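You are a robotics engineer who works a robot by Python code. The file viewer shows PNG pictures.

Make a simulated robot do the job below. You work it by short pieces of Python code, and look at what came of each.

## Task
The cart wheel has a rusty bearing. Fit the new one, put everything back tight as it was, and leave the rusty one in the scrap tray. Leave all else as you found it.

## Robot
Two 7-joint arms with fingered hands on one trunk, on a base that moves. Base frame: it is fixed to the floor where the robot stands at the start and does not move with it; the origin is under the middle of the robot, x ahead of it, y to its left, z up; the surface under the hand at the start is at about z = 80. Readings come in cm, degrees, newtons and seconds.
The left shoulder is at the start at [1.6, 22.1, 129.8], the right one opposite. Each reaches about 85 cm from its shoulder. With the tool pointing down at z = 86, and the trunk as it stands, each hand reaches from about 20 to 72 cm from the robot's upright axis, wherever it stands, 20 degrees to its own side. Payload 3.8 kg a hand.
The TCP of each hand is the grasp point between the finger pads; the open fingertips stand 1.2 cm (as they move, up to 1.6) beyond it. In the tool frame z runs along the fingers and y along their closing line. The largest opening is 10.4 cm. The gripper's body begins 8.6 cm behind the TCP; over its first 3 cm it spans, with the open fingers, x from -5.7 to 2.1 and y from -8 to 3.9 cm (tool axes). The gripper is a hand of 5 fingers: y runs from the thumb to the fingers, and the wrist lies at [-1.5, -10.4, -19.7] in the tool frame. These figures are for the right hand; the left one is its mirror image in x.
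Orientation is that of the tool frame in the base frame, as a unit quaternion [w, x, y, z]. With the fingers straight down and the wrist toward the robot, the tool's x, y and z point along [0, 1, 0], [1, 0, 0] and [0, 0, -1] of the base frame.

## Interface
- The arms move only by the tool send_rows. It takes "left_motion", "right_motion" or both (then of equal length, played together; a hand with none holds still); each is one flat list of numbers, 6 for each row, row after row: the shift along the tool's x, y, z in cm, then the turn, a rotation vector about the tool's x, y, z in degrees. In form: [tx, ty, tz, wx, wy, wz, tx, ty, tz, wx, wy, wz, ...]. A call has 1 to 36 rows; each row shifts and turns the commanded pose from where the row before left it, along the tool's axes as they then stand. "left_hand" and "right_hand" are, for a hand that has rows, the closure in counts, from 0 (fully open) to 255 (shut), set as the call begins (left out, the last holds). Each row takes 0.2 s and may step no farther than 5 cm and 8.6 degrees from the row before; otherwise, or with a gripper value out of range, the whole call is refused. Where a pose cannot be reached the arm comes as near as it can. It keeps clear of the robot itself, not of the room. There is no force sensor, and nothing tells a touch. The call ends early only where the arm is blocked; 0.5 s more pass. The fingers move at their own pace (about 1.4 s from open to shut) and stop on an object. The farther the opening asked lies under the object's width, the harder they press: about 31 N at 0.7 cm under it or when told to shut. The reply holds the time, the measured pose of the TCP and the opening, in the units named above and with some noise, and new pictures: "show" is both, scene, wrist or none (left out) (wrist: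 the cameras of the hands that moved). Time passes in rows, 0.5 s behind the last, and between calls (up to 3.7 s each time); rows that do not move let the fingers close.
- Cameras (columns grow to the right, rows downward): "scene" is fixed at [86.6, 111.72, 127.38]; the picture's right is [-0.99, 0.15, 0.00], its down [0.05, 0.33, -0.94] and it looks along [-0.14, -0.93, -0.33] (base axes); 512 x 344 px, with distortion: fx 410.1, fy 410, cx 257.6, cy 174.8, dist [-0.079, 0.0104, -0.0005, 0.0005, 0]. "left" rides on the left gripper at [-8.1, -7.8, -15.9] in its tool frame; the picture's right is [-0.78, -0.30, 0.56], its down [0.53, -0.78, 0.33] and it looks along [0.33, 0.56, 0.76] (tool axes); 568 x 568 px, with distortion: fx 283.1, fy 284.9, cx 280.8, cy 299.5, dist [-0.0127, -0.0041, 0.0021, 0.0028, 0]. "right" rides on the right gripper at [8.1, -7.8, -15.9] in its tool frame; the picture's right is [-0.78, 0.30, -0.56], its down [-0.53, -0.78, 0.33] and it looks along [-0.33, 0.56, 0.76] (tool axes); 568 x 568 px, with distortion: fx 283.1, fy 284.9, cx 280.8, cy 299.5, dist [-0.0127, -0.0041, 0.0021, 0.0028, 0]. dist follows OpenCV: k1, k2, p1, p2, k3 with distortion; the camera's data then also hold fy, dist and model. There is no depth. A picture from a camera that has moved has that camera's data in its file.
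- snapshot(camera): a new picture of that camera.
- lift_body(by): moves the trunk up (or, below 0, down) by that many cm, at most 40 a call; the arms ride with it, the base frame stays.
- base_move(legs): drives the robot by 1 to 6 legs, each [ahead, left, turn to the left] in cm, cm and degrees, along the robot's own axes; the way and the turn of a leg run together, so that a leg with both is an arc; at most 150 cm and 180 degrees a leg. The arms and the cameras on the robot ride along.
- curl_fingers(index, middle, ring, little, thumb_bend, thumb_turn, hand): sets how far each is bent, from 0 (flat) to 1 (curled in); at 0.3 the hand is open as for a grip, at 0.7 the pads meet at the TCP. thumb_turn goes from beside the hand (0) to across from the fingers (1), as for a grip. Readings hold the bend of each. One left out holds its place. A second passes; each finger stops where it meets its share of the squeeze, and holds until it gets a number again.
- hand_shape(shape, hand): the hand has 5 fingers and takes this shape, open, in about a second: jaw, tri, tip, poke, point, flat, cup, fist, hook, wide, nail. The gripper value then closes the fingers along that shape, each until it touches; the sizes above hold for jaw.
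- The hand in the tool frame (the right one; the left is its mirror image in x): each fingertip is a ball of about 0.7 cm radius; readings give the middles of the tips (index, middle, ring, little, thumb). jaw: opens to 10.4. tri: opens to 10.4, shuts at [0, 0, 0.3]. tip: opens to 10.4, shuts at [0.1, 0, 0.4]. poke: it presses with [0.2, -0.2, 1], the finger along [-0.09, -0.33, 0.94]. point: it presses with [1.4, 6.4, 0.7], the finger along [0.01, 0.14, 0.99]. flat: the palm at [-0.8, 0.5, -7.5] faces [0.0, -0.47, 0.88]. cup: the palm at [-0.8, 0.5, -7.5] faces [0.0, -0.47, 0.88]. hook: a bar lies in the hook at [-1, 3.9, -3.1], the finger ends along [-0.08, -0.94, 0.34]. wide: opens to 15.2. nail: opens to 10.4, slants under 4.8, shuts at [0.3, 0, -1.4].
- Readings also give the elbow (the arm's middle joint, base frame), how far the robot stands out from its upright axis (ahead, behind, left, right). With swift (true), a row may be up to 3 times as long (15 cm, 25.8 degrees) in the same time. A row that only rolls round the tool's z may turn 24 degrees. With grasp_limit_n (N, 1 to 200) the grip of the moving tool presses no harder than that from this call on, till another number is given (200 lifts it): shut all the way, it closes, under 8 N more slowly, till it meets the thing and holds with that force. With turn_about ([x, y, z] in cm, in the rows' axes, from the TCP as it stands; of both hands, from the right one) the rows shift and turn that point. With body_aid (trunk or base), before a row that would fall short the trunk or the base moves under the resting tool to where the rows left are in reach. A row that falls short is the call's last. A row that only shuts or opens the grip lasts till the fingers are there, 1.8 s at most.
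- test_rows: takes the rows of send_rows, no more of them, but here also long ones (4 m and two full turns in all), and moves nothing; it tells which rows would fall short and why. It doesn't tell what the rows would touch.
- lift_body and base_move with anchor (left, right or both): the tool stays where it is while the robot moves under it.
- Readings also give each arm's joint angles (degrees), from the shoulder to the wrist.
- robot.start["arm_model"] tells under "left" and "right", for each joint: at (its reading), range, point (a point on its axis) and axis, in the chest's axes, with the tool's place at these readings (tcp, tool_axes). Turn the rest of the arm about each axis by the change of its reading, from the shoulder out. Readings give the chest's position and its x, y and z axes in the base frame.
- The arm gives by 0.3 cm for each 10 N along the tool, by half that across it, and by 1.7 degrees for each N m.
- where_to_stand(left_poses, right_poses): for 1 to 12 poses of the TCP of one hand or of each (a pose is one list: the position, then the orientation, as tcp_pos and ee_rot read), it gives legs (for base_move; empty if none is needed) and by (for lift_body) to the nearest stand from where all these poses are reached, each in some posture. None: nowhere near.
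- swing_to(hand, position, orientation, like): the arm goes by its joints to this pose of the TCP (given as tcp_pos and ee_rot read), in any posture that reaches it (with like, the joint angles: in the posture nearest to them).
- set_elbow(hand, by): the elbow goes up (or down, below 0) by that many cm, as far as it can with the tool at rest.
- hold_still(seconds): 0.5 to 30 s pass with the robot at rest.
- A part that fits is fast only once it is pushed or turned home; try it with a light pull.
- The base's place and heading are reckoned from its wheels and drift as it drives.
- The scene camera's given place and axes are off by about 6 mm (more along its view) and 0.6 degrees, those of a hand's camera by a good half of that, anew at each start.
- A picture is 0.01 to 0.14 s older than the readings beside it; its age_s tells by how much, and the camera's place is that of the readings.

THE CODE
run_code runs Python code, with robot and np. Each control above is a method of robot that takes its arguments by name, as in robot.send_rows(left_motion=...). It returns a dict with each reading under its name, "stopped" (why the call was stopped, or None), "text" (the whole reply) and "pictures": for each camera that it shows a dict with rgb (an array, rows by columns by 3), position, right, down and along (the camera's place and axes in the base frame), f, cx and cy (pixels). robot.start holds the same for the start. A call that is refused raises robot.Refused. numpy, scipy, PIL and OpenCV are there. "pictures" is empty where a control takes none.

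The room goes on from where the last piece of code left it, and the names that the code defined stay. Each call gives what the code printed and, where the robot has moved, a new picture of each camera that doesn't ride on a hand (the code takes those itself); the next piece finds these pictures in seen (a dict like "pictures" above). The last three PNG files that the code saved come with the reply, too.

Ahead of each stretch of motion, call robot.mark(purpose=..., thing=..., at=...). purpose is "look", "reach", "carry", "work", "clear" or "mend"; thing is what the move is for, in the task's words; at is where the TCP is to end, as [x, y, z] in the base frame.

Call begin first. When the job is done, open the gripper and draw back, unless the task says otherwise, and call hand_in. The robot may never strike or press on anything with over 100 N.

Request:
begin()

```text
The code runs in /workdir/runs/start0.
time_s: 0.0
left_tcp_pos: [40.93, 43.45, 105.52]
left_ee_rot: [0.0, 0.707, 0.707, 0.0]
left_grip_width: 10.36
left_shape: jaw
left_bend: [0.3, 0.3, 0.3, 0.3, 0.3, 0.97]
left_fingertips: [[-0.52, 5.79, 0.32], [1.11, 5.92, 0.39], [2.79, 5.9, 0.0], [4.31, 5.71, -1.84], [0.02, -5.92, 0.16]]
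left_joint angles: [-3.2, 39.4, 29.1, 118.3, 47.6, -88.2, -1.7]
left_elbow: [2.53, 41.94, 107.94]
right_tcp_pos: [49.8, -0.99, 107.18]
right_ee_rot: [0.0, 0.707, 0.707, 0.0]
right_grip_width: 10.35
right_shape: jaw
right_bend: [0.3, 0.3, 0.3, 0.3, 0.3, 0.97]
right_fingertips: [[0.67, 5.78, 0.25], [-1.13, 5.87, 0.4], [-2.8, 5.87, 0.07], [-4.27, 5.68, -1.96], [-0.03, -5.94, 0.23]]
right_joint angles: [73.1, 27.3, -75.3, 105.1, 40.4, -88.8, 71.7]
right_elbow: [27.69, -32.95, 122.28]
trunk travel left (down, up): [-36.9, 8.7]
robot x, y, heading: [0.04, 0.17, 0.0]
stands out: [57.3, 38.4, 49.7, 39.5]
chest position: [-2.35, -0.07, 129.81]
chest axes: [[0.9998, 0.0, -0.0217], [0.0, 1.0, -0.0001], [0.0217, 0.0001, 0.9998]]
at 0 s; pictures: scene
```

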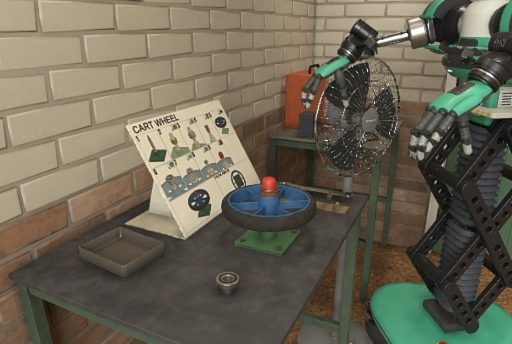

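```python
from PIL import Image
import json
print(robot.start.keys())
print(robot.start['arm_model'])
for c in ['scene','left','right']:
    r=robot.snapshot(camera=c)
    p=r['pictures'][c]
    print(c,{k:v for k,v in p.items() if k!='rgb'})
    im=Image.fromarray(p['rgb'])
    if c=='scene': im=im.resize((1536,1032),Image.LANCZOS)
    else: im=im.resize((1136,1136),Image.LANCZOS)
    im.save(c+'0.png')
```

```text
dict_keys(['stopped', 'text', 'time_s', 'left_tcp_pos', 'left_ee_rot', 'left_grip_width', 'left_shape', 'left_bend', 'left_fingertips', 'left_joint angles', 'left_elbow', 'right_tcp_pos', 'right_ee_rot', 'right_grip_width', 'right_shape', 'right_bend', 'right_fingertips', 'right_joint angles', 'right_elbow', 'trunk travel left (down, up)', 'robot x, y, heading', 'stands out', 'chest position', 'chest axes', 'pictures', 'arm_model'])
{'left': {'at': [-3.24, 39.41, 29.1, 118.29, 47.57, -88.19, -1.73], 'range': [[-66.0, 170.0], [-23.0, 147.0], [-147.0, 147.0], [2.0, 144.0], [-164.0, 164.0], [-115.0, 115.0], [-172.0, 172.0]], 'point': [[3.98, 15.2, 0.03], [3.98, 22.1, 0.03], [3.6, 27.66, -6.73], [5.34, 41.75, -21.73], [14.91, 44.25, -17.15], [32.85, 44.92, -3.91], [36.25, 44.92, -8.23]], 'axis': [[0.0, -1.0, -0.0001], [0.9984, 0.0, -0.0564], [0.0436, -0.6349, 0.7714], [0.4543, -0.6751, -0.5813], [-0.8042, -0.03, -0.5936], [0.0236, -0.9995, 0.0186], [-0.619, 0.0, 0.7854]], 'slides': [False, False, False, False, False, False, False], 'tcp': [43.72, 43.42, -23.4], 'tool_axes': [[0.0001, 1.0, 0.0001], [0.9998, -0.0001, 0.0217], [0.0217, 0.0001, -0.9998]]}, 'right': {'at': [73.09, 27.32, -75.27, 105.07, 40.44, -88.76, 71.66], 'range': [[-66.0, 170.0], [-23.0, 147.0], [-147.0, 147.0], [2.0, 144.0], [-164.0, 164.0], [-115.0, 115.0], [-172.0, 172.0]], 'point': [[3.98, -15.22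, 0.02], [3.98, -22.12, 0.02], [11.43, -26.14, -2.24], [30.28, -32.98, -7.18], [35.82, -23.67, -5.97], [41.63, -2.5, -2.01], [45.04, -2.51, -6.32]], 'axis': [[0.0, -1.0, -0.0001], [-0.2906, 0.0001, -0.9568], [0.8501, -0.4589, -0.2583], [0.1694, -0.226, 0.9593], [0.2605, 0.949, 0.1776], [0.7455, -0.3146, 0.5876], [0.619, -0.0001, -0.7854]], 'slides': [False, False, False, False, False, False, False], 'tcp': [52.5, -1.01, -21.5], 'tool_axes': [[0.0, 1.0, -0.0001], [0.9998, 0.0, 0.0217], [0.0217, -0.0001, -0.9998]]}}
scene {'position': array([ 86.6 , 111.72, 127.38]), 'right': array([-0.9889,  0.1485,  0.    ]), 'down': array([ 0.0493,  0.3284, -0.9433]), 'along': array([-0.1401, -0.9328, -0.3321]), 'f': 410.1, 'cx': 257.6, 'cy': 174.8, 'fy': 410.0, 'dist': array([-0.079 ,  0.0104, -0.0005,  0.0005,  0.    ]), 'model': 'radial', 'age_s': 0.098}
left {'position': array([ 32.91,  35.27, 121.38]), 'right': array([-0.2954, -0.7773, -0.5555]), 'down': array([-0.7781,  0.5331, -0.3323]), 'along': array([ 0.5545,  0.3341, -0.7623]), 'f': 283.1, 'cx': 280.8, 'cy': 299.5, 'fy': 284.9, 'dist': array([-0.0127, -0.0041,  0.0021,  0.0028,  0.    ]), 'model': 'radial', 'age_s': 0.105}
right {'position': array([ 41.7 ,   7.17, 122.99]), 'right': array([ 0.296 , -0.7754,  0.5577]), 'down': array([-0.7764, -0.5355, -0.3324]), 'along': array([ 0.5565, -0.3345, -0.7605]), 'f': 283.1, 'cx': 280.8, 'cy': 299.5, 'fy': 284.9, 'dist': array([-0.0127, -0.0041,  0.0021,  0.0028,  0.    ]), 'model': 'radial', 'age_s': 0.082}
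at 0 s; pictures: scene0.png, left0.png, right0.png
```

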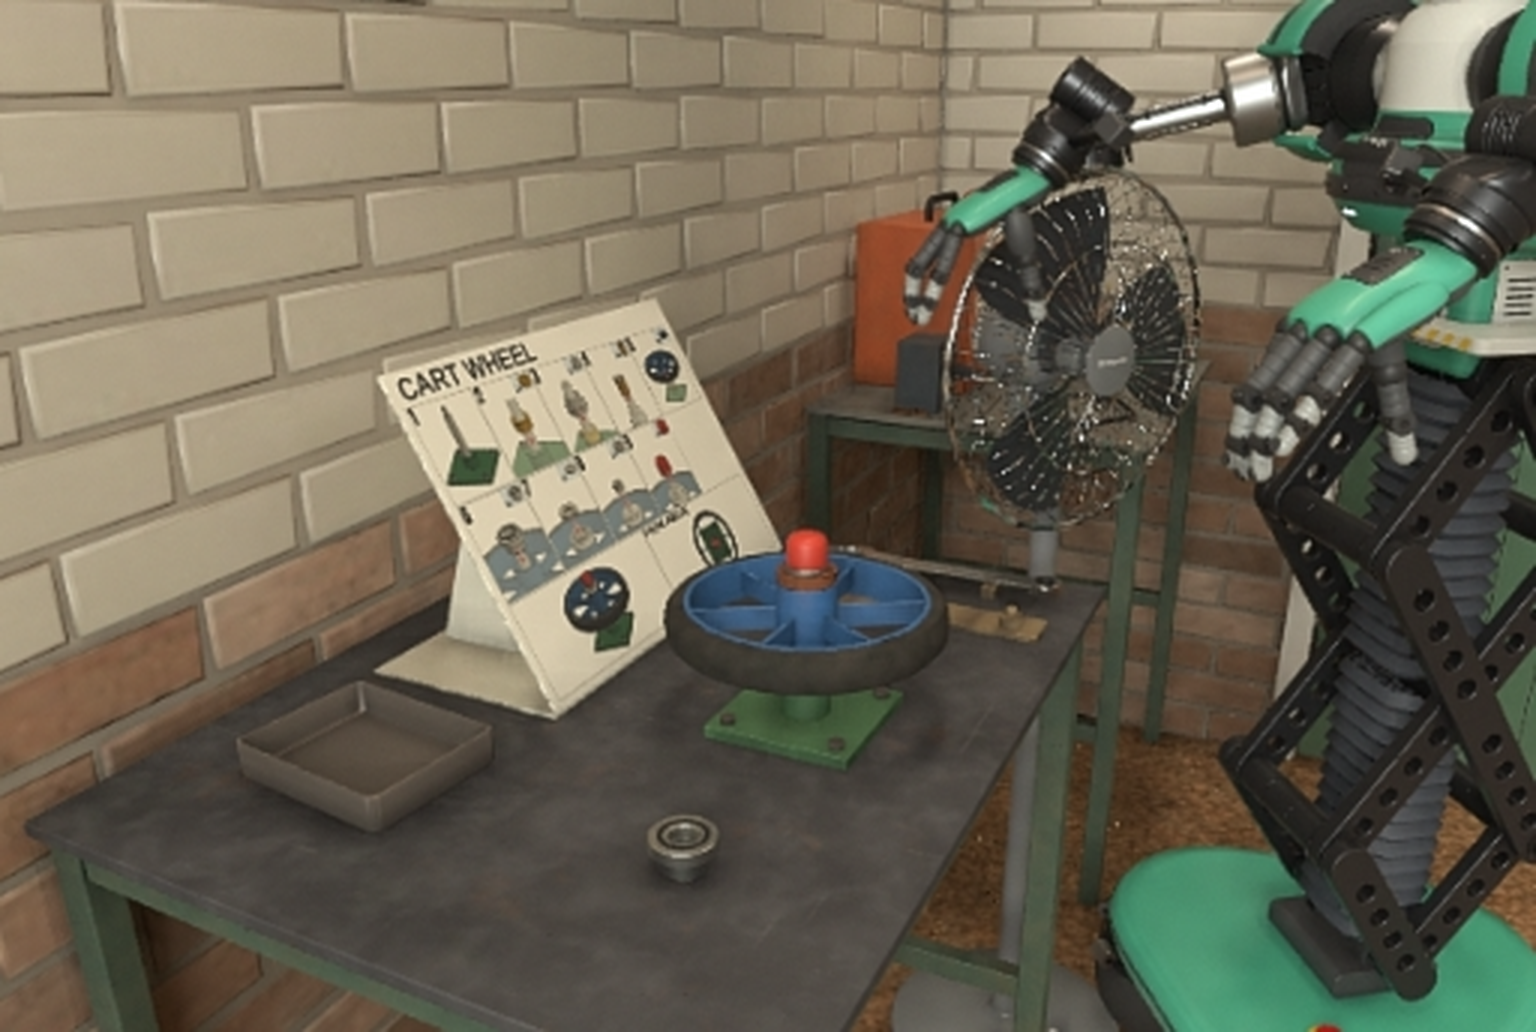

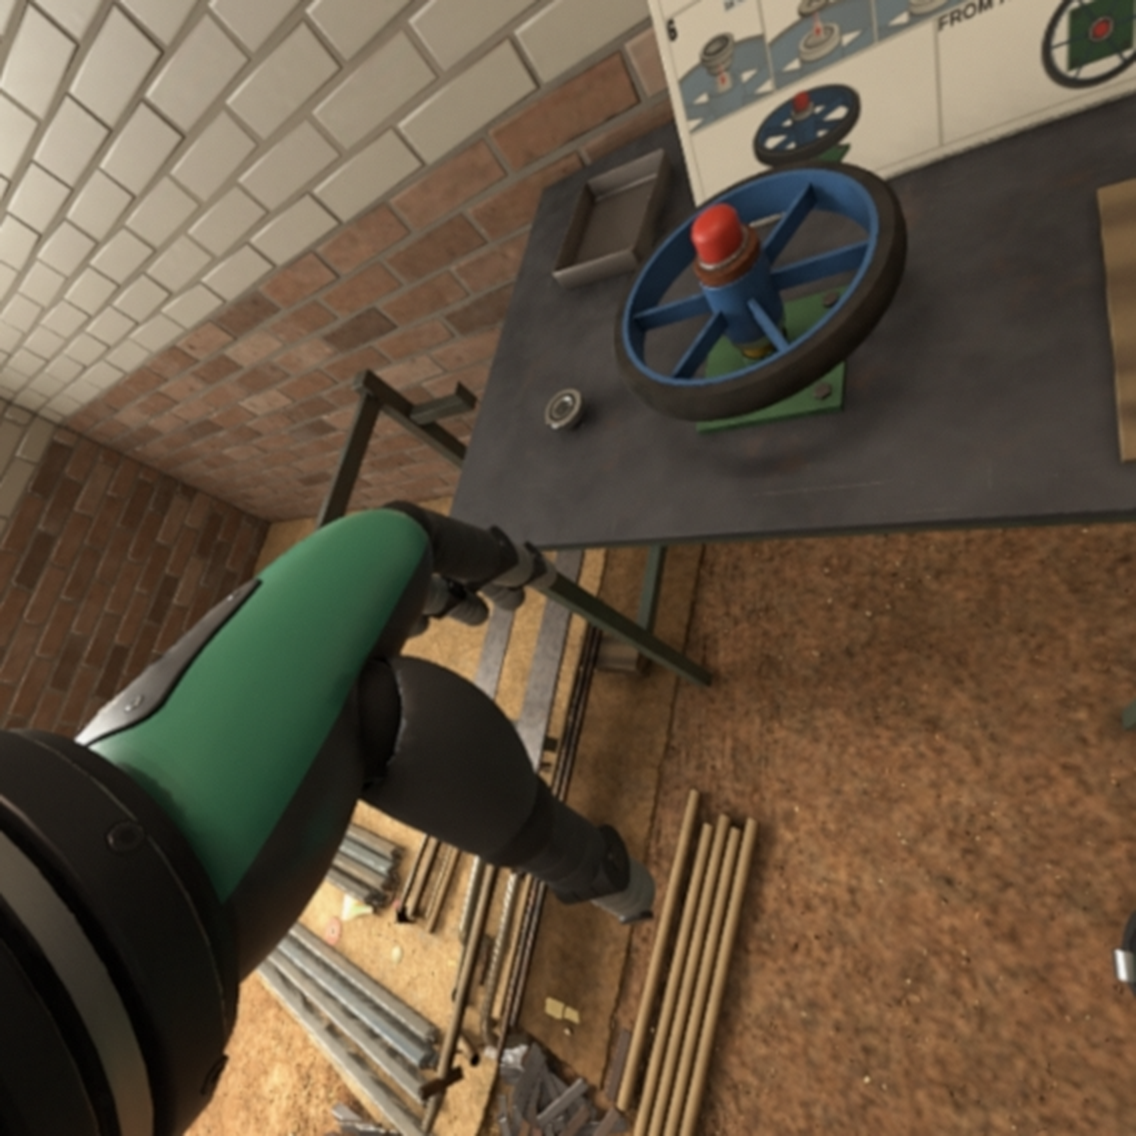

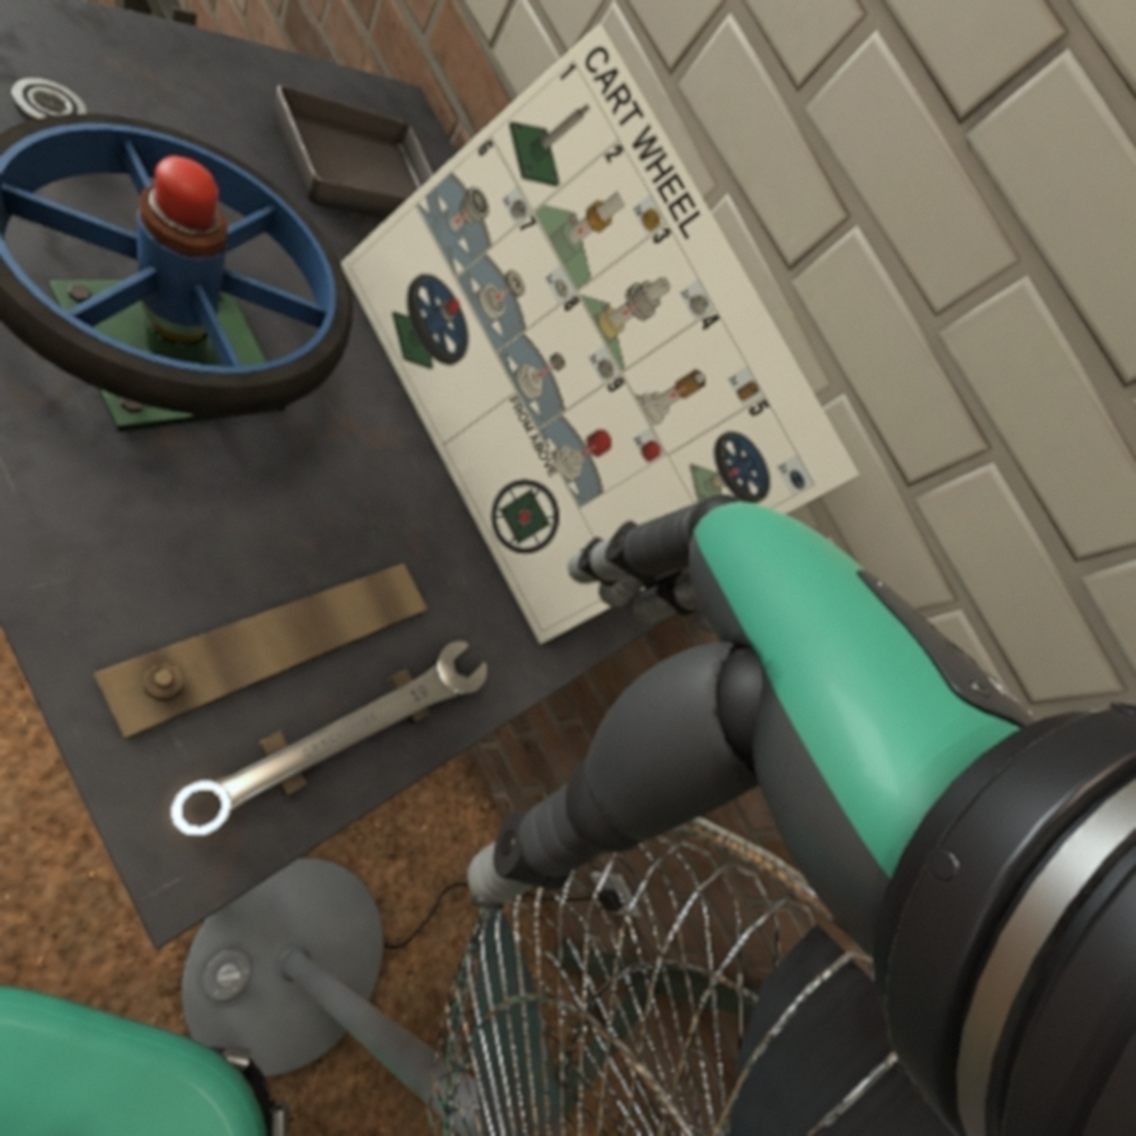

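```python
import cv2
from scipy.spatial.transform import Rotation as R
def snap(c,n=6):
    ps=[robot.snapshot(camera=c)['pictures'][c] for i in range(n)]
    p=dict(ps[-1]); p['rgbf']=np.mean([q['rgb'].astype(float) for q in ps],0); p['rgb']=p['rgbf'].round().astype(np.uint8)
    for k in ['position','right','down','along']: p[k]=np.mean([q[k] for q in ps],0)
    return p
def KK(p): return np.array([[p['f'],0,p['cx']],[0,p['fy'],p['cy']],[0,0,1.]])
def RR(p):
    M=np.array([p['right'],p['down'],p['along']]); u,s,v=np.linalg.svd(M); return u@v
def ray(p,uv):
    x=cv2.undistortPoints(np.array(uv,float).reshape(1,1,2),KK(p),np.array(p['dist'])).ravel()
    d=RR(p).T@np.array([x[0],x[1],1]); return d/np.linalg.norm(d)
def proj(p,X):
    X=np.atleast_2d(np.array(X,float)); Y=(X-p['position'])@RR(p).T
    return cv2.projectPoints(Y,np.zeros(3),np.zeros(3),KK(p),np.array(p['dist']))[0].reshape(-1,2)
def onz(p,uv,z):
    d=ray(p,uv); return p['position']+d*(z-p['position'][2])/d[2]
def tri(*obs):
    A=np.zeros((3,3));b=np.zeros(3)
    for p,uv in obs:
        d=ray(p,uv);M=np.eye(3)-np.outer(d,d);A+=M;b+=M@p['position']
    X=np.linalg.solve(A,b)
    return X.round(2),[ (proj(p,X)[0]-uv).round(1) for p,uv in obs]
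def crop(p,x0,y0,x1,y1,s,name,grid=10,marks=None,gamma=1.0):
    im=p['rgbf'] if 'rgbf' in p else p['rgb'].astype(float)
    im=(np.clip(im/255,0,1)**gamma*255).astype(np.float32)
    M=np.array([[s,0,-x0*s],[0,s,-y0*s]],float)
    o=cv2.warpAffine(im,M,(int((x1-x0)*s),int((y1-y0)*s)),flags=cv2.INTER_CUBIC).clip(0,255).astype(np.uint8).copy()
    if grid:
        for x in range(int(np.ceil(x0/grid))*grid,int(x1),grid):
            X=int((x-x0)*s);cv2.line(o,(X,0),(X,8),(255,255,0),1);cv2.putText(o,str(x),(X+2,20),0,0.4,(255,255,0),1)
        for y in range(int(np.ceil(y0/grid))*grid,int(y1),grid):
            Y=int((y-y0)*s);cv2.line(o,(0,Y),(8,Y),(255,255,0),1);cv2.putText(o,str(y),(10,Y+4),0,0.4,(255,255,0),1)
    if marks is not None:
        for m in marks:
            cv2.circle(o,(int(round((m[0]-x0)*s)),int(round((m[1]-y0)*s))),1,(0,255,0),-1)
    if name: Image.fromarray(o).save(name)
    return o
S0=snap('scene',12);L0=snap('left',12);R0=snap('right',12)
src=np.float32([[597,25],[858,472],[541,643],[342,263]])/2
dst=np.float32([[0,0],[1500,0],[1500,1200],[0,1200]])+30
H=cv2.getPerspectiveTransform(src,dst)
Image.fromarray(cv2.warpPerspective(R0['rgb'],H,(1560,1260),flags=cv2.INTER_CUBIC)).save('board.png')
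crop(R0,0,30,190,230,6,'a.png')
crop(L0,260,70,460,230,6,'b.png')
```

```text
at 0 s; pictures: board.png, a.png, b.png
```

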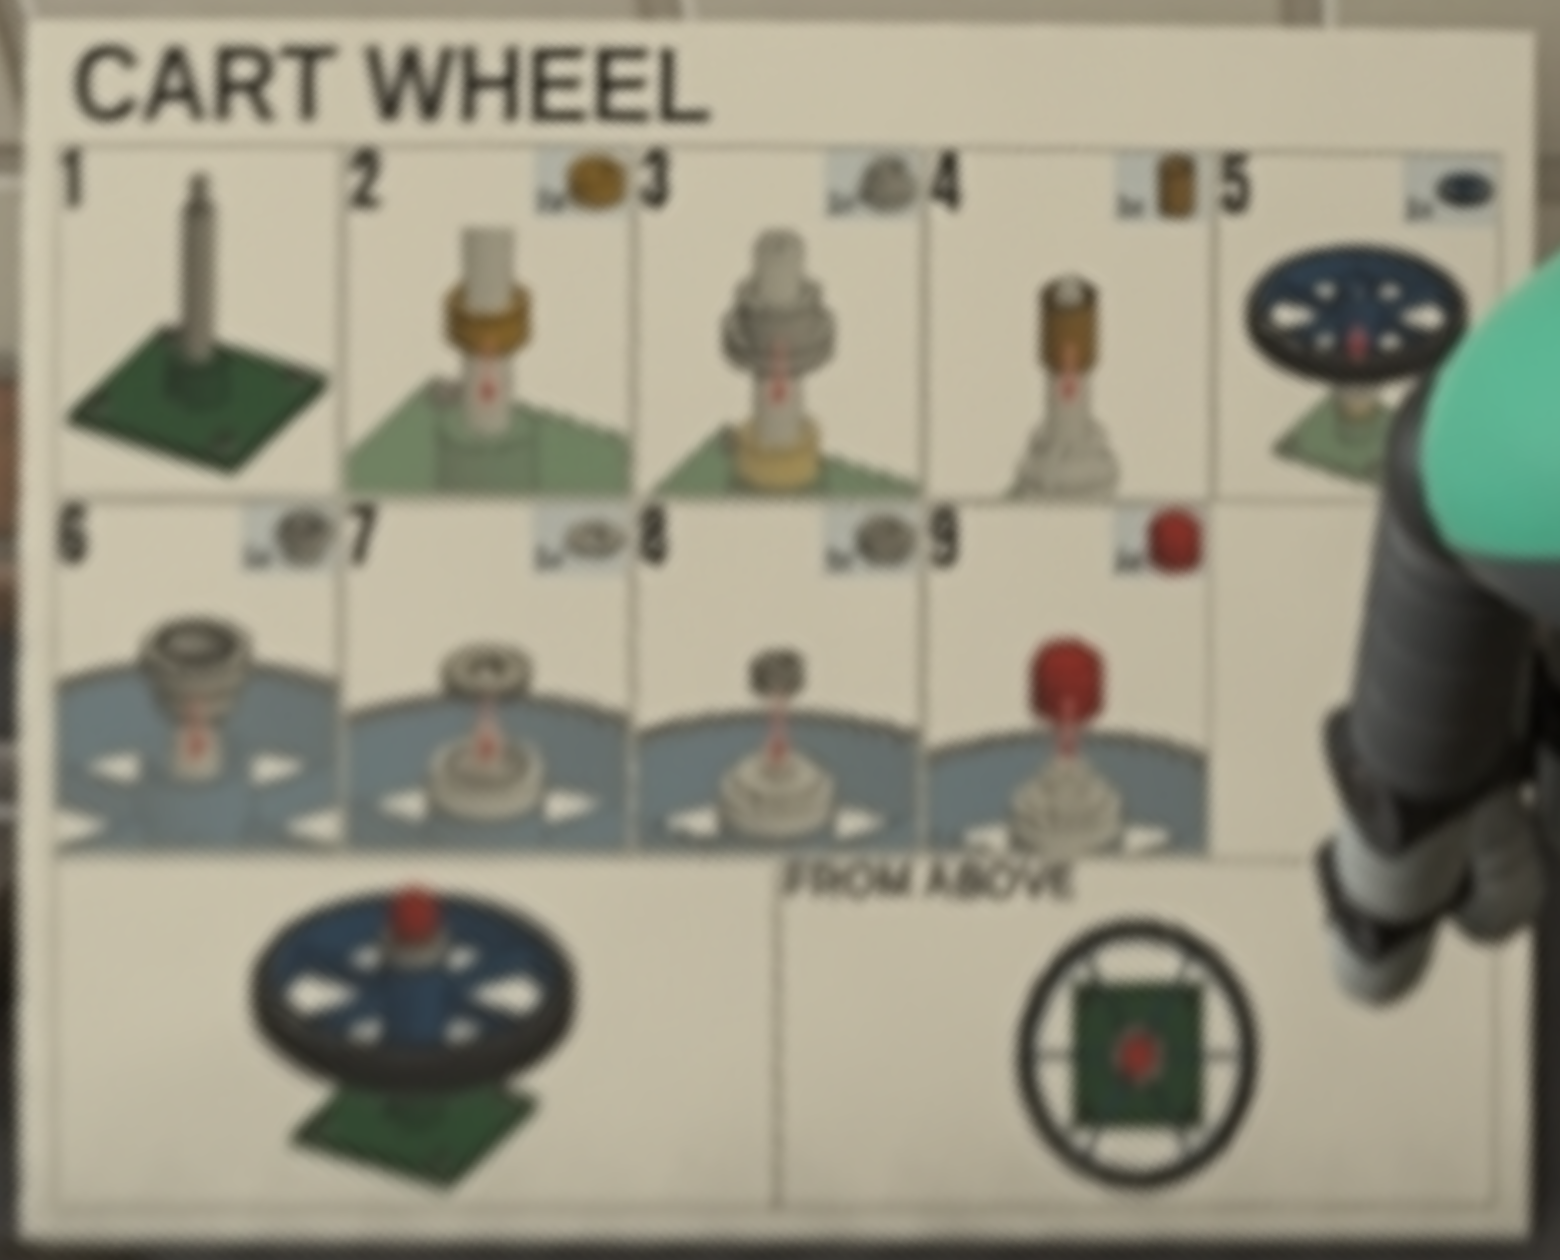

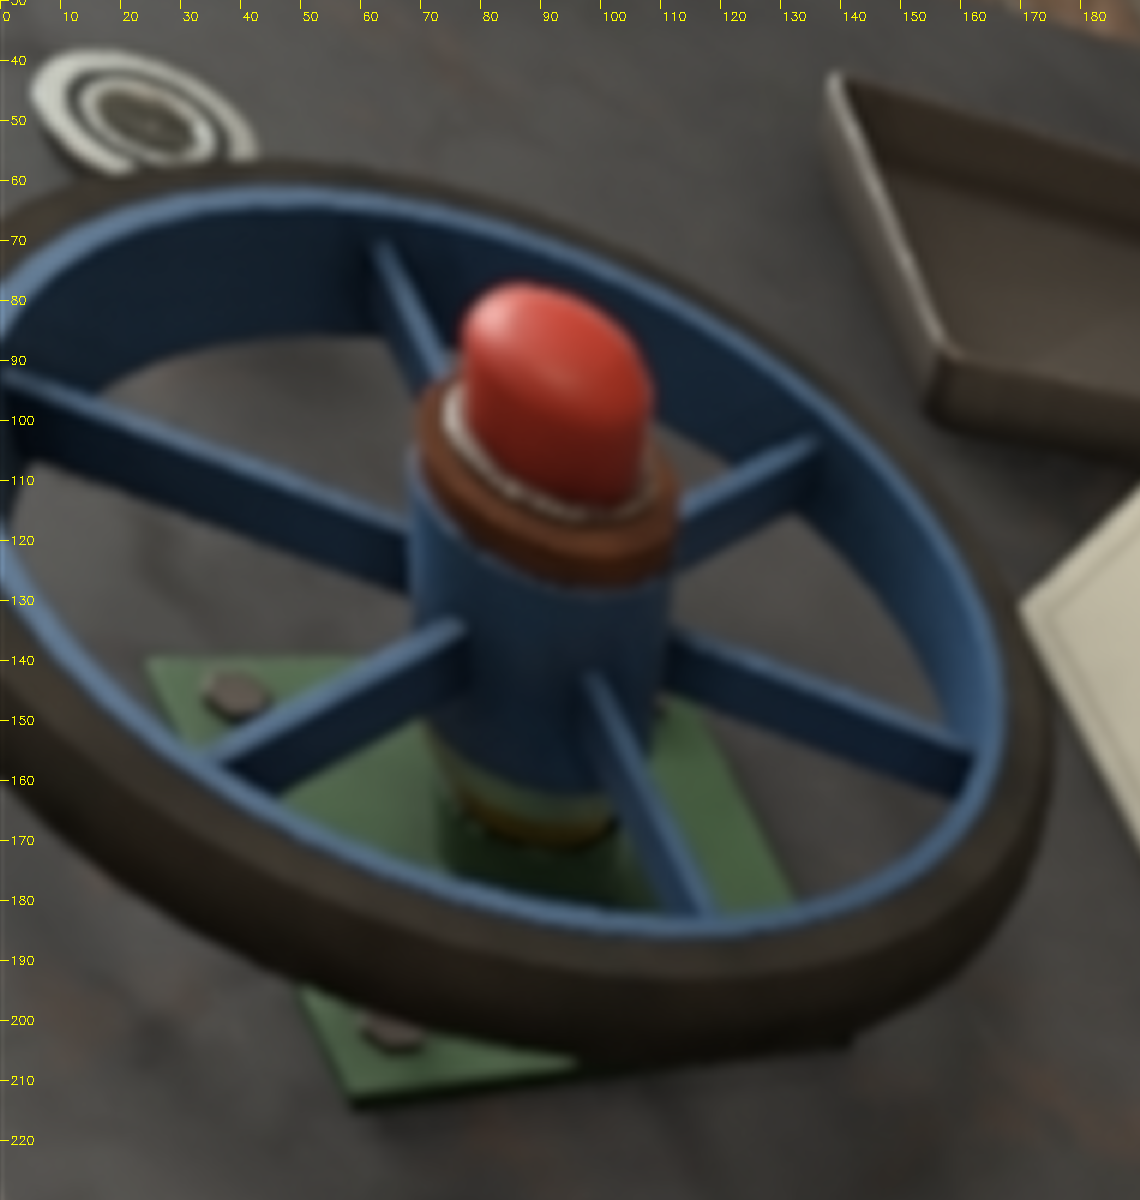

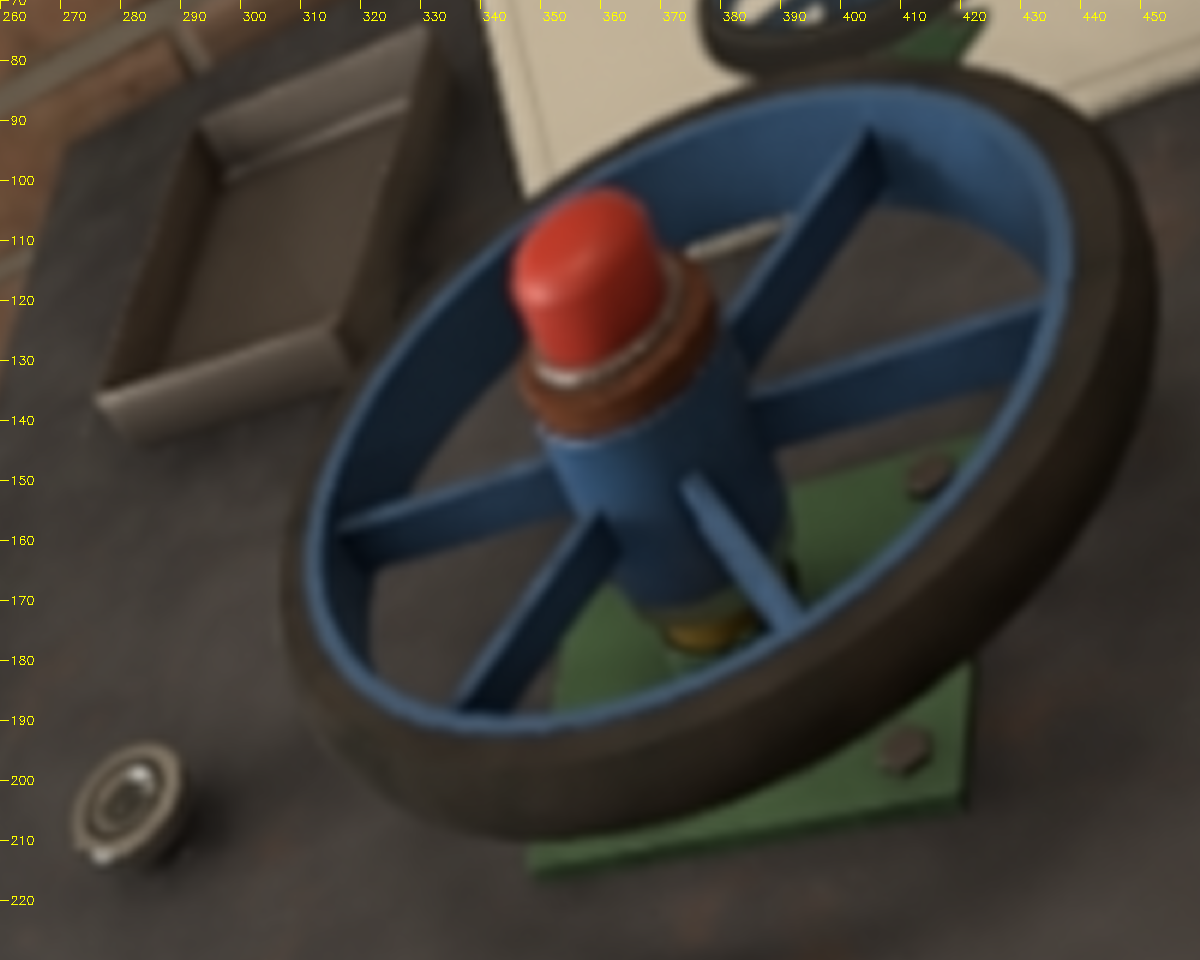

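```python
crop(R0,35,270,255,430,6,'a.png',gamma=0.8)
crop(S0,200,165,380,305,8,'b.png',gamma=0.8)
crop(R0,35,310,125,380,14,'c.png',gamma=0.8)
```

```text
at 0 s; pictures: a.png, b.png, c.png
```

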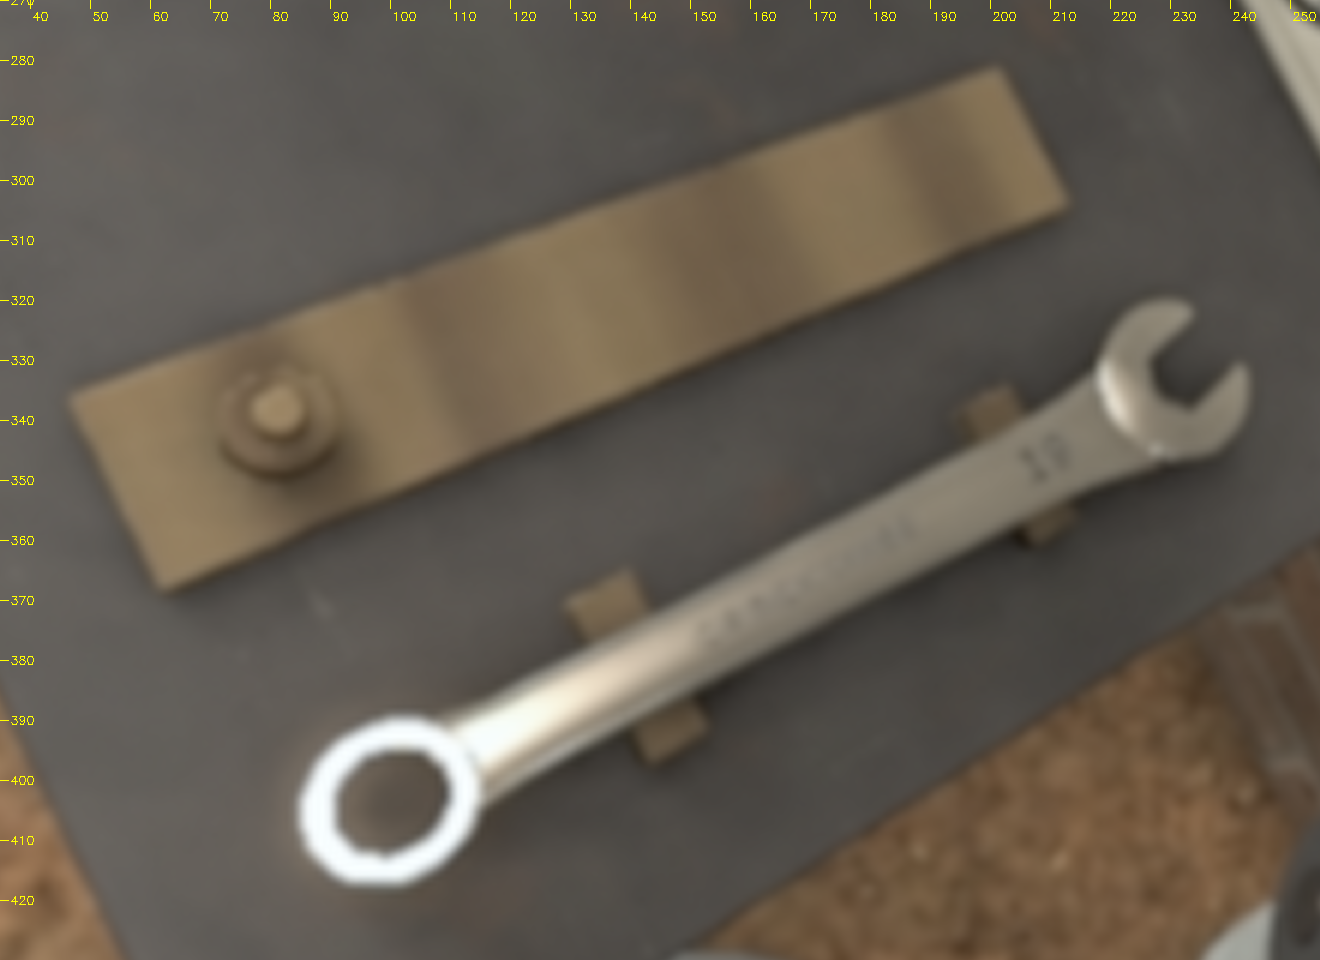

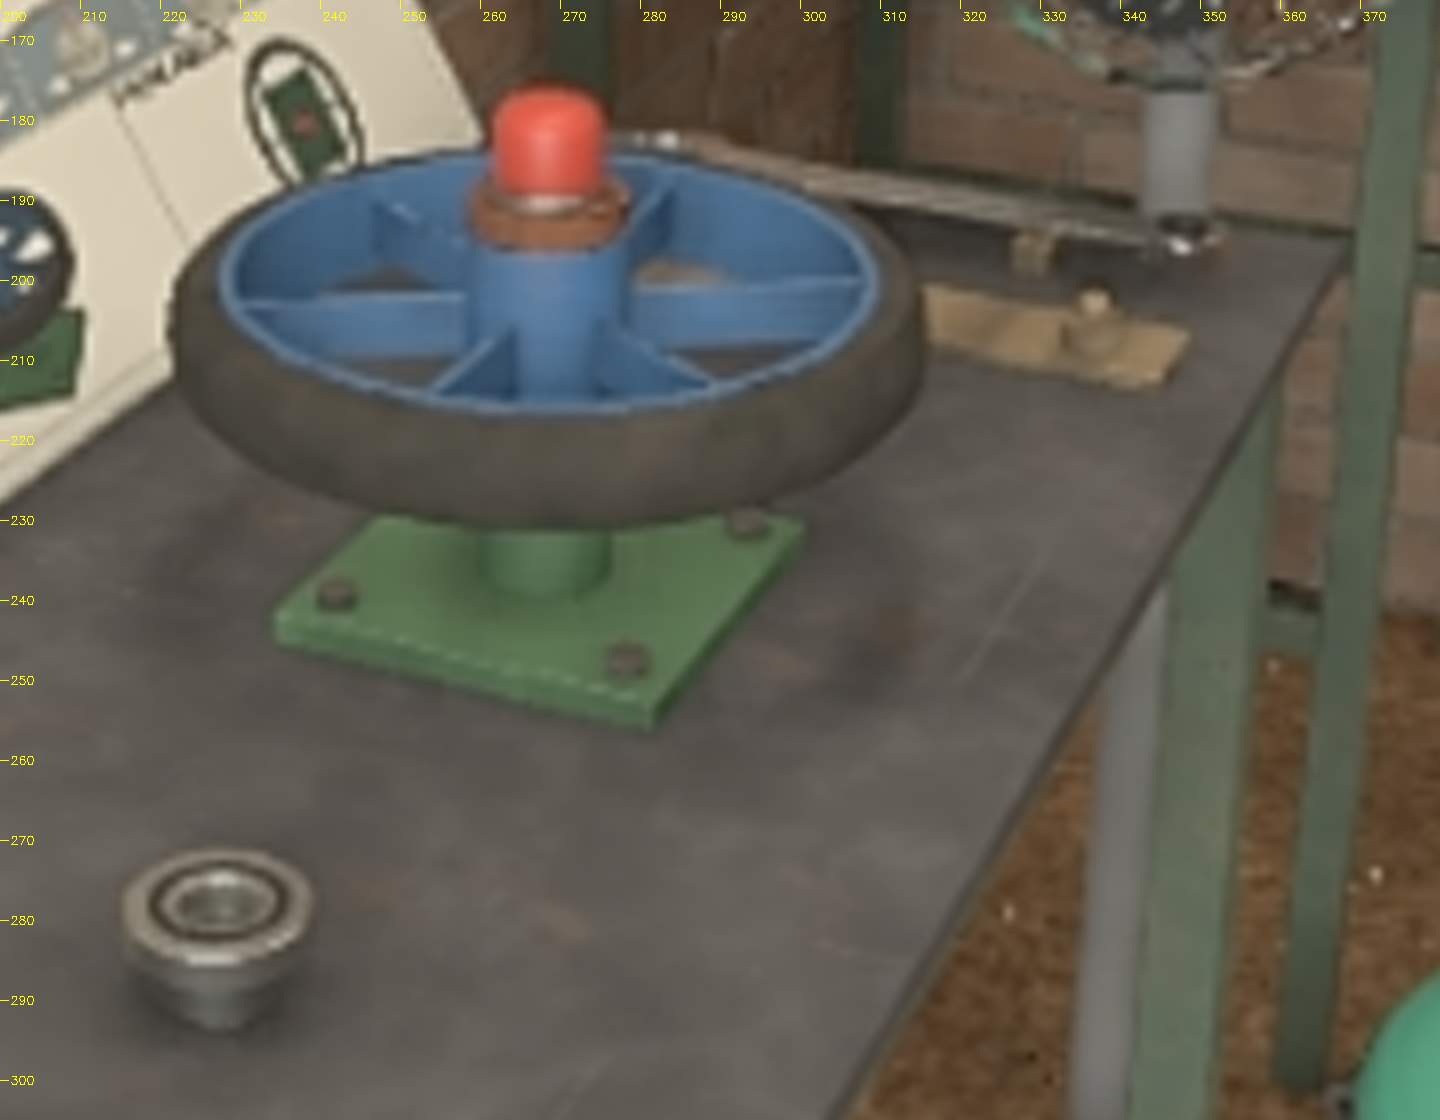

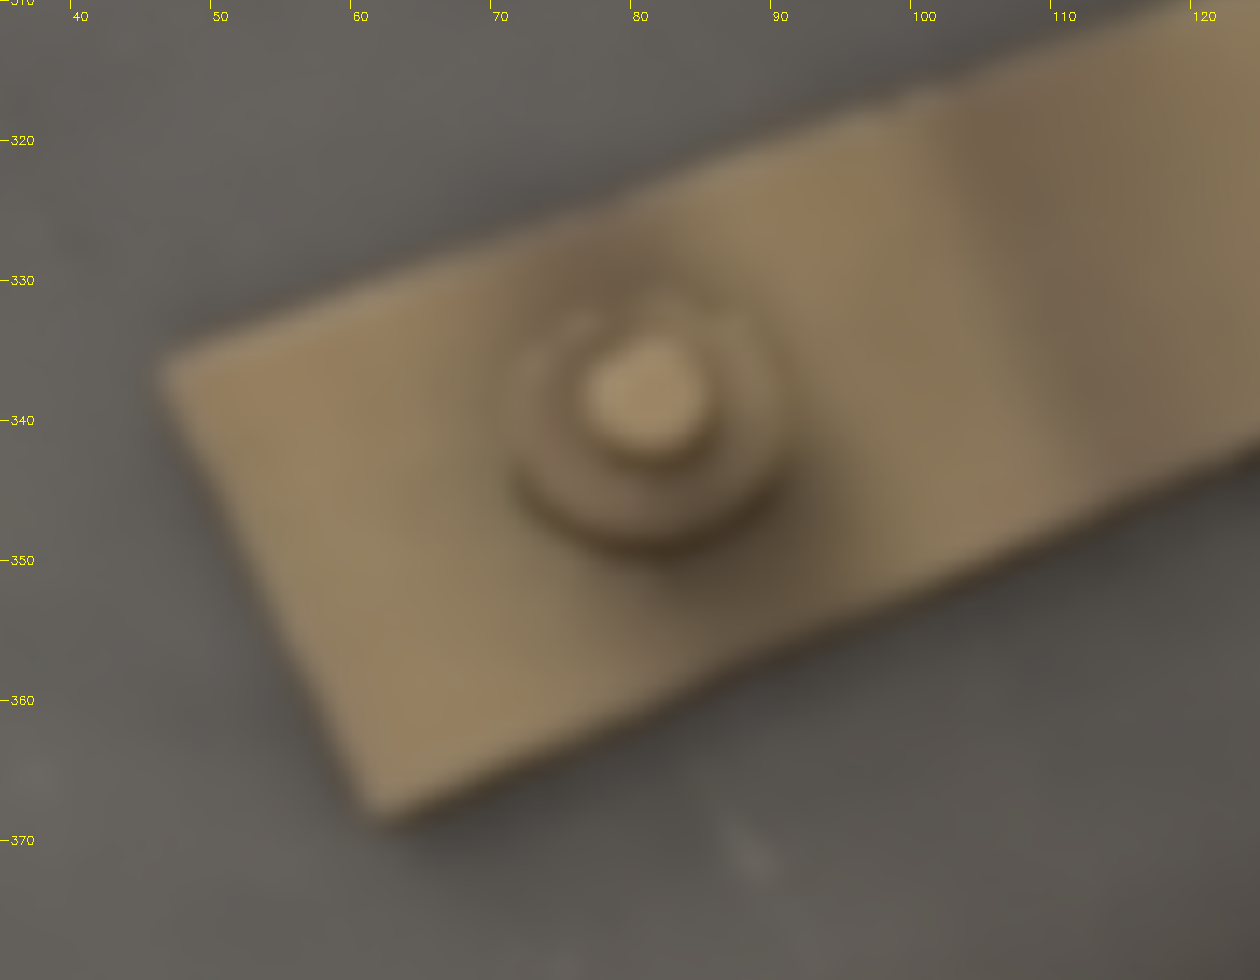

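```python
print('cap top',tri((S0,(268.6,178.0)),(L0,(355.8,110.3)),(R0,(93,87))))
print('cap top LR',tri((L0,(355.8,110.3)),(R0,(93,87))))
print('newb',tri((S0,(227.3,278.3)),(L0,(281.2,203.3)),(R0,(24,50.5))))
print('newb LR',tri((L0,(281.2,203.3)),(R0,(24,50.5))))
print('bolt near-left',tri((S0,(278.3,247.3)),(R0,(39.5,145.3))))
print('bolt near-right',tri((S0,(293.3,230)),(L0,(410.7,195)),(R0,(65.5,202))))
print('peg top',tri((S0,(337,202.3)),(R0,(81.2,338.2))))
print('ring',tri((S0,(347.8,193.8)),(R0,(100,403.3))))
print('strip c',tri((S0,(348.5,206)),(R0,(61.7,368.5))), tri((S0,(345,212)),(R0,(46.3,336)),(L0,(560.5,230))))
print('table corner',tri((S0,(368,195)),(R0,(79,473))))
print('tray corner', tri((S0,(124,267)),(L0,(276.3,136.5)),(R0,(139,42.5))), tri((S0,(163.5,242.5)),(L0,(316,124)),(R0,(157,89))))
for n,uv in dict(a=(46.3,336),b=(61.7,368.5),c=(213,304),d=(201.5,281)).items(): print(n,onz(R0,uv,80.4))
for z in [82,83]:
  for n,uv in dict(ring=(100,403.3),jaw=(232,333),b1=(135,371),b2=(146,391),b3=(200,339),b4=(209,356)).items(): print(z,n,onz(R0,uv,z))
crop(S0,60,200,200,300,8,'a.png',gamma=0.8)
crop(R0,120,20,240,130,8,'b.png',gamma=0.8)
crop(L0,440,0,568,280,4,'c.png',gamma=0.8)
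```

```text
cap top (array([71.11, 26.15, 95.55]), [array([0.6, 1.9]), array([ 0.7, -4.5]), array([-1.7, -1.5])])
cap top LR (array([71.72, 26.35, 94.81]), [array([-0.6, -0.6]), array([-0.2,  1.1])])
newb (array([82.29, 44.24, 82.34]), [array([0.4, 0.9]), array([ 0.3, -1.3]), array([-1.1, -0.6])])
newb LR (array([82.86, 44.59, 81.74]), [array([-0.2, -0.2]), array([-0.1,  0.4])])
bolt near-left (array([70.01, 32.24, 81.62]), [array([-0.1, -0.1]), array([-0.3,  0.1])])
bolt near-right (array([64.71, 24.97, 81.48]), [array([0.4, 1.4]), array([ 1.7, -3.3]), array([-2.3, -1.1])])
peg top (array([49.58, 12.11, 82.74]), [array([-0.4, -0.1]), array([-1. ,  0.6])])
ring (array([44.23,  6.24, 82.57]), [array([-0.3, -0. ]), array([-0.7,  0.5])])
strip c (array([46.  , 11.91, 81.27]), [array([-0.2, -0. ]), array([-0.6,  0.4])]) (array([48.25, 15.76, 80.89]), [array([0.2, 1.5]), array([-4.4,  0.8]), array([ 2.6, -5.8])])
table corner (array([37.19,  4.19, 80.92]), [array([-1., -0.]), array([-2.7,  2.4])])
tray corner (array([102.69,  37.89,  82.73]), [array([0.1, 0.5]), array([-0. , -0.9]), array([-0.6,  0.1])]) (array([95.19, 29.26, 82.83]), [array([0.8, 1.4]), array([ 0. , -1.7]), array([-0.1, -0.6])])
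a [48.61850023 15.5519904  80.4       ]
b [46.1569899  11.98521669 80.4       ]
c [64.09957908 -0.25076903 80.4       ]
d [66.6137345   3.29147067 80.4       ]
82 ring [44.33922348  6.19898249 82.        ]
82 jaw [60.64222848 -4.89191644 82.        ]
82 b1 [49.18803679  4.7572296  82.        ]
82 b2 [47.62290436  2.2960008  82.        ]
82 b3 [57.13778719 -0.75364508 82.        ]
82 b4 [55.54317921 -3.13968165 82.        ]
83 ring [44.27483647  6.22267162 83.        ]
83 jaw [60.18011019 -4.59765158 83.        ]
83 b1 [49.00535719  4.81609202 83.        ]
83 b2 [47.47840804  2.41490783 83.        ]
83 b3 [56.76116394 -0.5603383  83.        ]
83 b4 [55.20545832 -2.88816465 83.        ]
at 0 s; pictures: a.png, b.png, c.png
```

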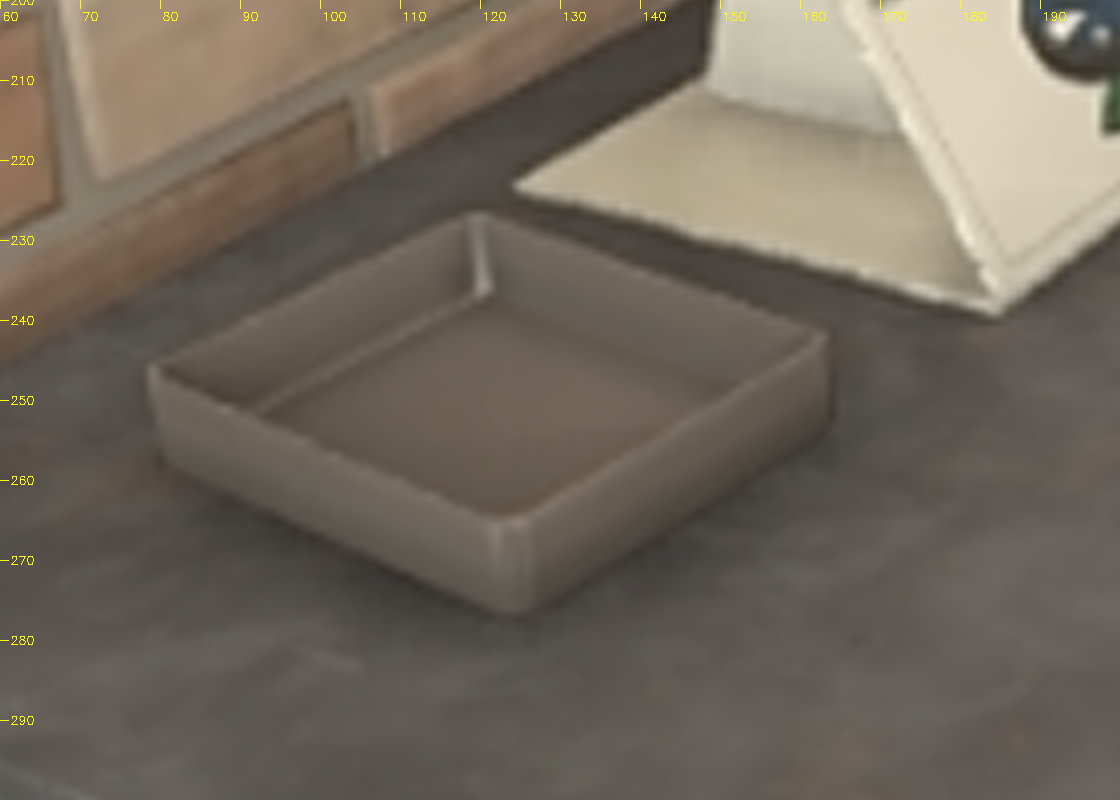

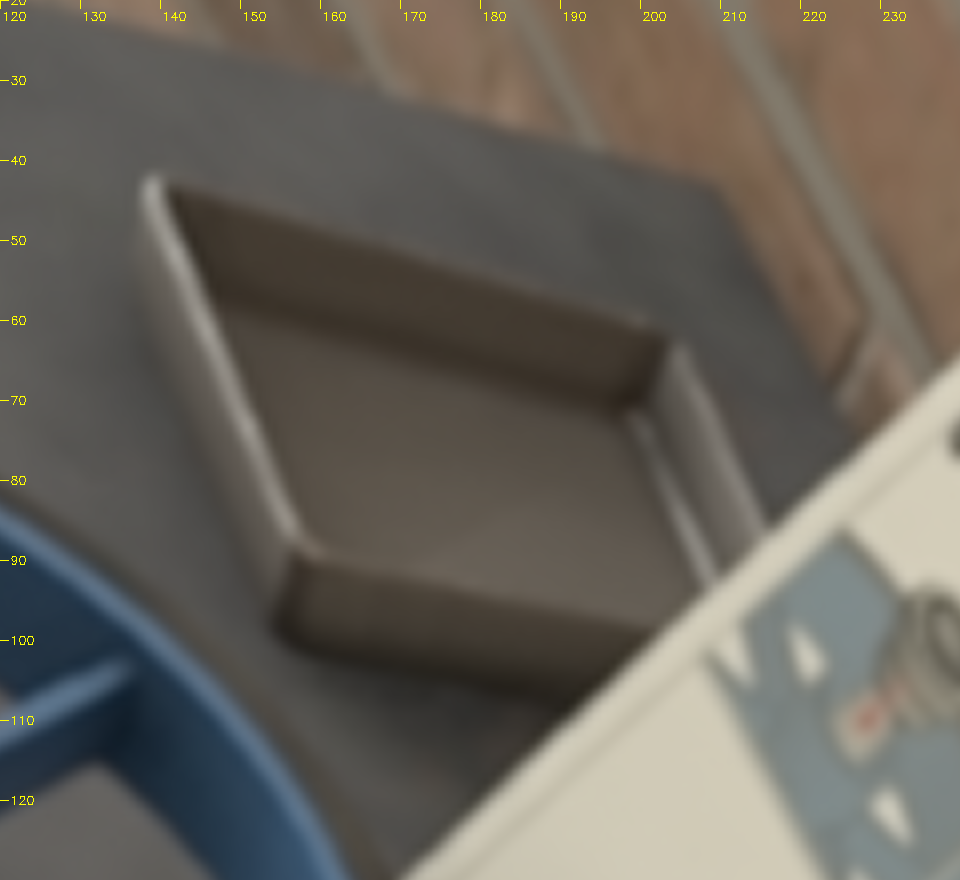

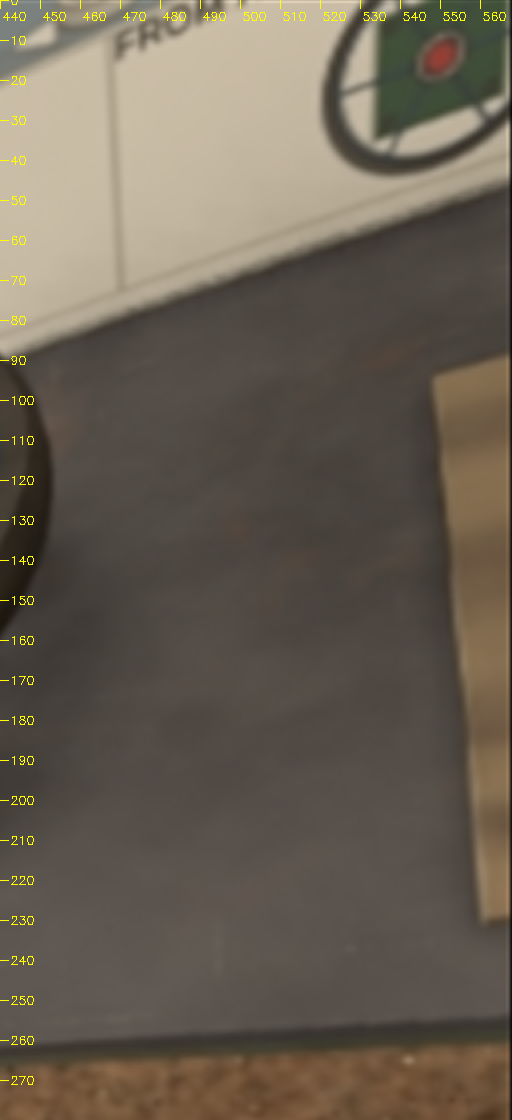

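```python
def ortho(p,z,x0,x1,y0,y1,s,name=None,grid=10,gamma=0.8):
    # picture: up = +x, left = +y
    xs=x1-np.arange(int((x1-x0)*s))/s; ys=y1-np.arange(int((y1-y0)*s))/s
    Xg,Yg=np.meshgrid(xs,ys,indexing='ij'); P=np.stack([Xg,Yg,np.full_like(Xg,z)],-1).reshape(-1,3)
    Y=(P-p['position'])@RR(p).T; x=Y[:,0]/Y[:,2];y=Y[:,1]/Y[:,2];r2=x*x+y*y;k=p['dist']
    g=1+k[0]*r2+k[1]*r2*r2
    u=p['f']*(x*g+2*k[2]*x*y+k[3]*(r2+2*x*x))+p['cx'];v=p['fy']*(y*g+k[2]*(r2+2*y*y)+2*k[3]*x*y)+p['cy']
    bad=(Y[:,2]<=0)|(r2>3);u[bad]=-10
    im=p['rgbf'] if 'rgbf' in p else p['rgb'].astype(float)
    im=(np.clip(im/255,0,1)**gamma*255).astype(np.float32)
    o=cv2.remap(im,u.reshape(Xg.shape).astype(np.float32),v.reshape(Xg.shape).astype(np.float32),cv2.INTER_CUBIC).clip(0,255).astype(np.uint8).copy()
    if grid:
        for x in np.arange(np.ceil(x0/grid)*grid,x1,grid):
            r=int(round((x1-x)*s));cv2.putText(o,'%g'%x,(2,r-2),0,0.4,(255,255,0),1)
            for y in np.arange(np.ceil(y0/grid)*grid,y1,grid):
                cv2.circle(o,(int(round((y1-y)*s)),r),1,(0,255,255),-1)
        for y in np.arange(np.ceil(y0/grid)*grid,y1,grid):
            cv2.putText(o,'%g'%y,(int((y1-y)*s)+2,12),0,0.4,(255,255,0),1)
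    if name: Image.fromarray(o).save(name)
    return o
Image.fromarray(np.hstack([ortho(p,0,-60,130,-70,130,3,grid=20) for p in (L0,R0,S0)])).save('a.png')
Image.fromarray(np.hstack([ortho(p,80.2,20,130,-30,80,5.5) for p in (L0,R0,S0)])).save('b.png')
print('fan hub',tri((S0,(369,120)),(R0,(300,560))))
print('fan foot',onz(R0,(143,482),3), 'base edge', [onz(S0,uv,z) for uv in [(370,305),(400,284),(375,335)] for z in (25,)])
for uv in [(10,495),(70,512),(122,540)]: print(onz(R0,uv,25))
for n,o in dict(tl=((S0,(126,125)),(R0,(298.5,12.5))),tr=((S0,(218,99.5)),(R0,(429,236))),bl=((S0,(185,239)),(R0,(171,131.5)))).items(): print(n,tri(*o))
print('br',onz(R0,(270.5,321.5),80.3))
```

```text
fan hub (array([ 36.3 ,  -8.57, 102.13]), [array([-9.6, -3.2]), array([-34. ,  42.5])])
fan foot [ 32.96482549 -21.38325131   3.        ] base edge [array([ 22.36664847, -14.77054106,  25.        ]), array([  3.7376637 , -26.28684781,  25.        ]), array([27.46418812,  1.97961146, 25.        ])]
[23.73138293 10.74459384 25.        ]
[24.03081626 -2.9593767  25.        ]
[ 21.68529134 -17.82627171  25.        ]
tl (array([103.04,  14.72, 106.37]), [array([0.7, 1.8]), array([ 2.2, -2.7])])
tr (array([ 79.56, -19.36, 106.49]), [array([0.3, 0.9]), array([ 2.1, -1.2])])
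bl (array([90.88, 23.03, 80.45]), [array([-0.1, -0.1]), array([-0.1,  0.1])])
br [ 67.41172806 -11.2333095   80.3       ]
at 0 s; pictures: a.png, b.png
```

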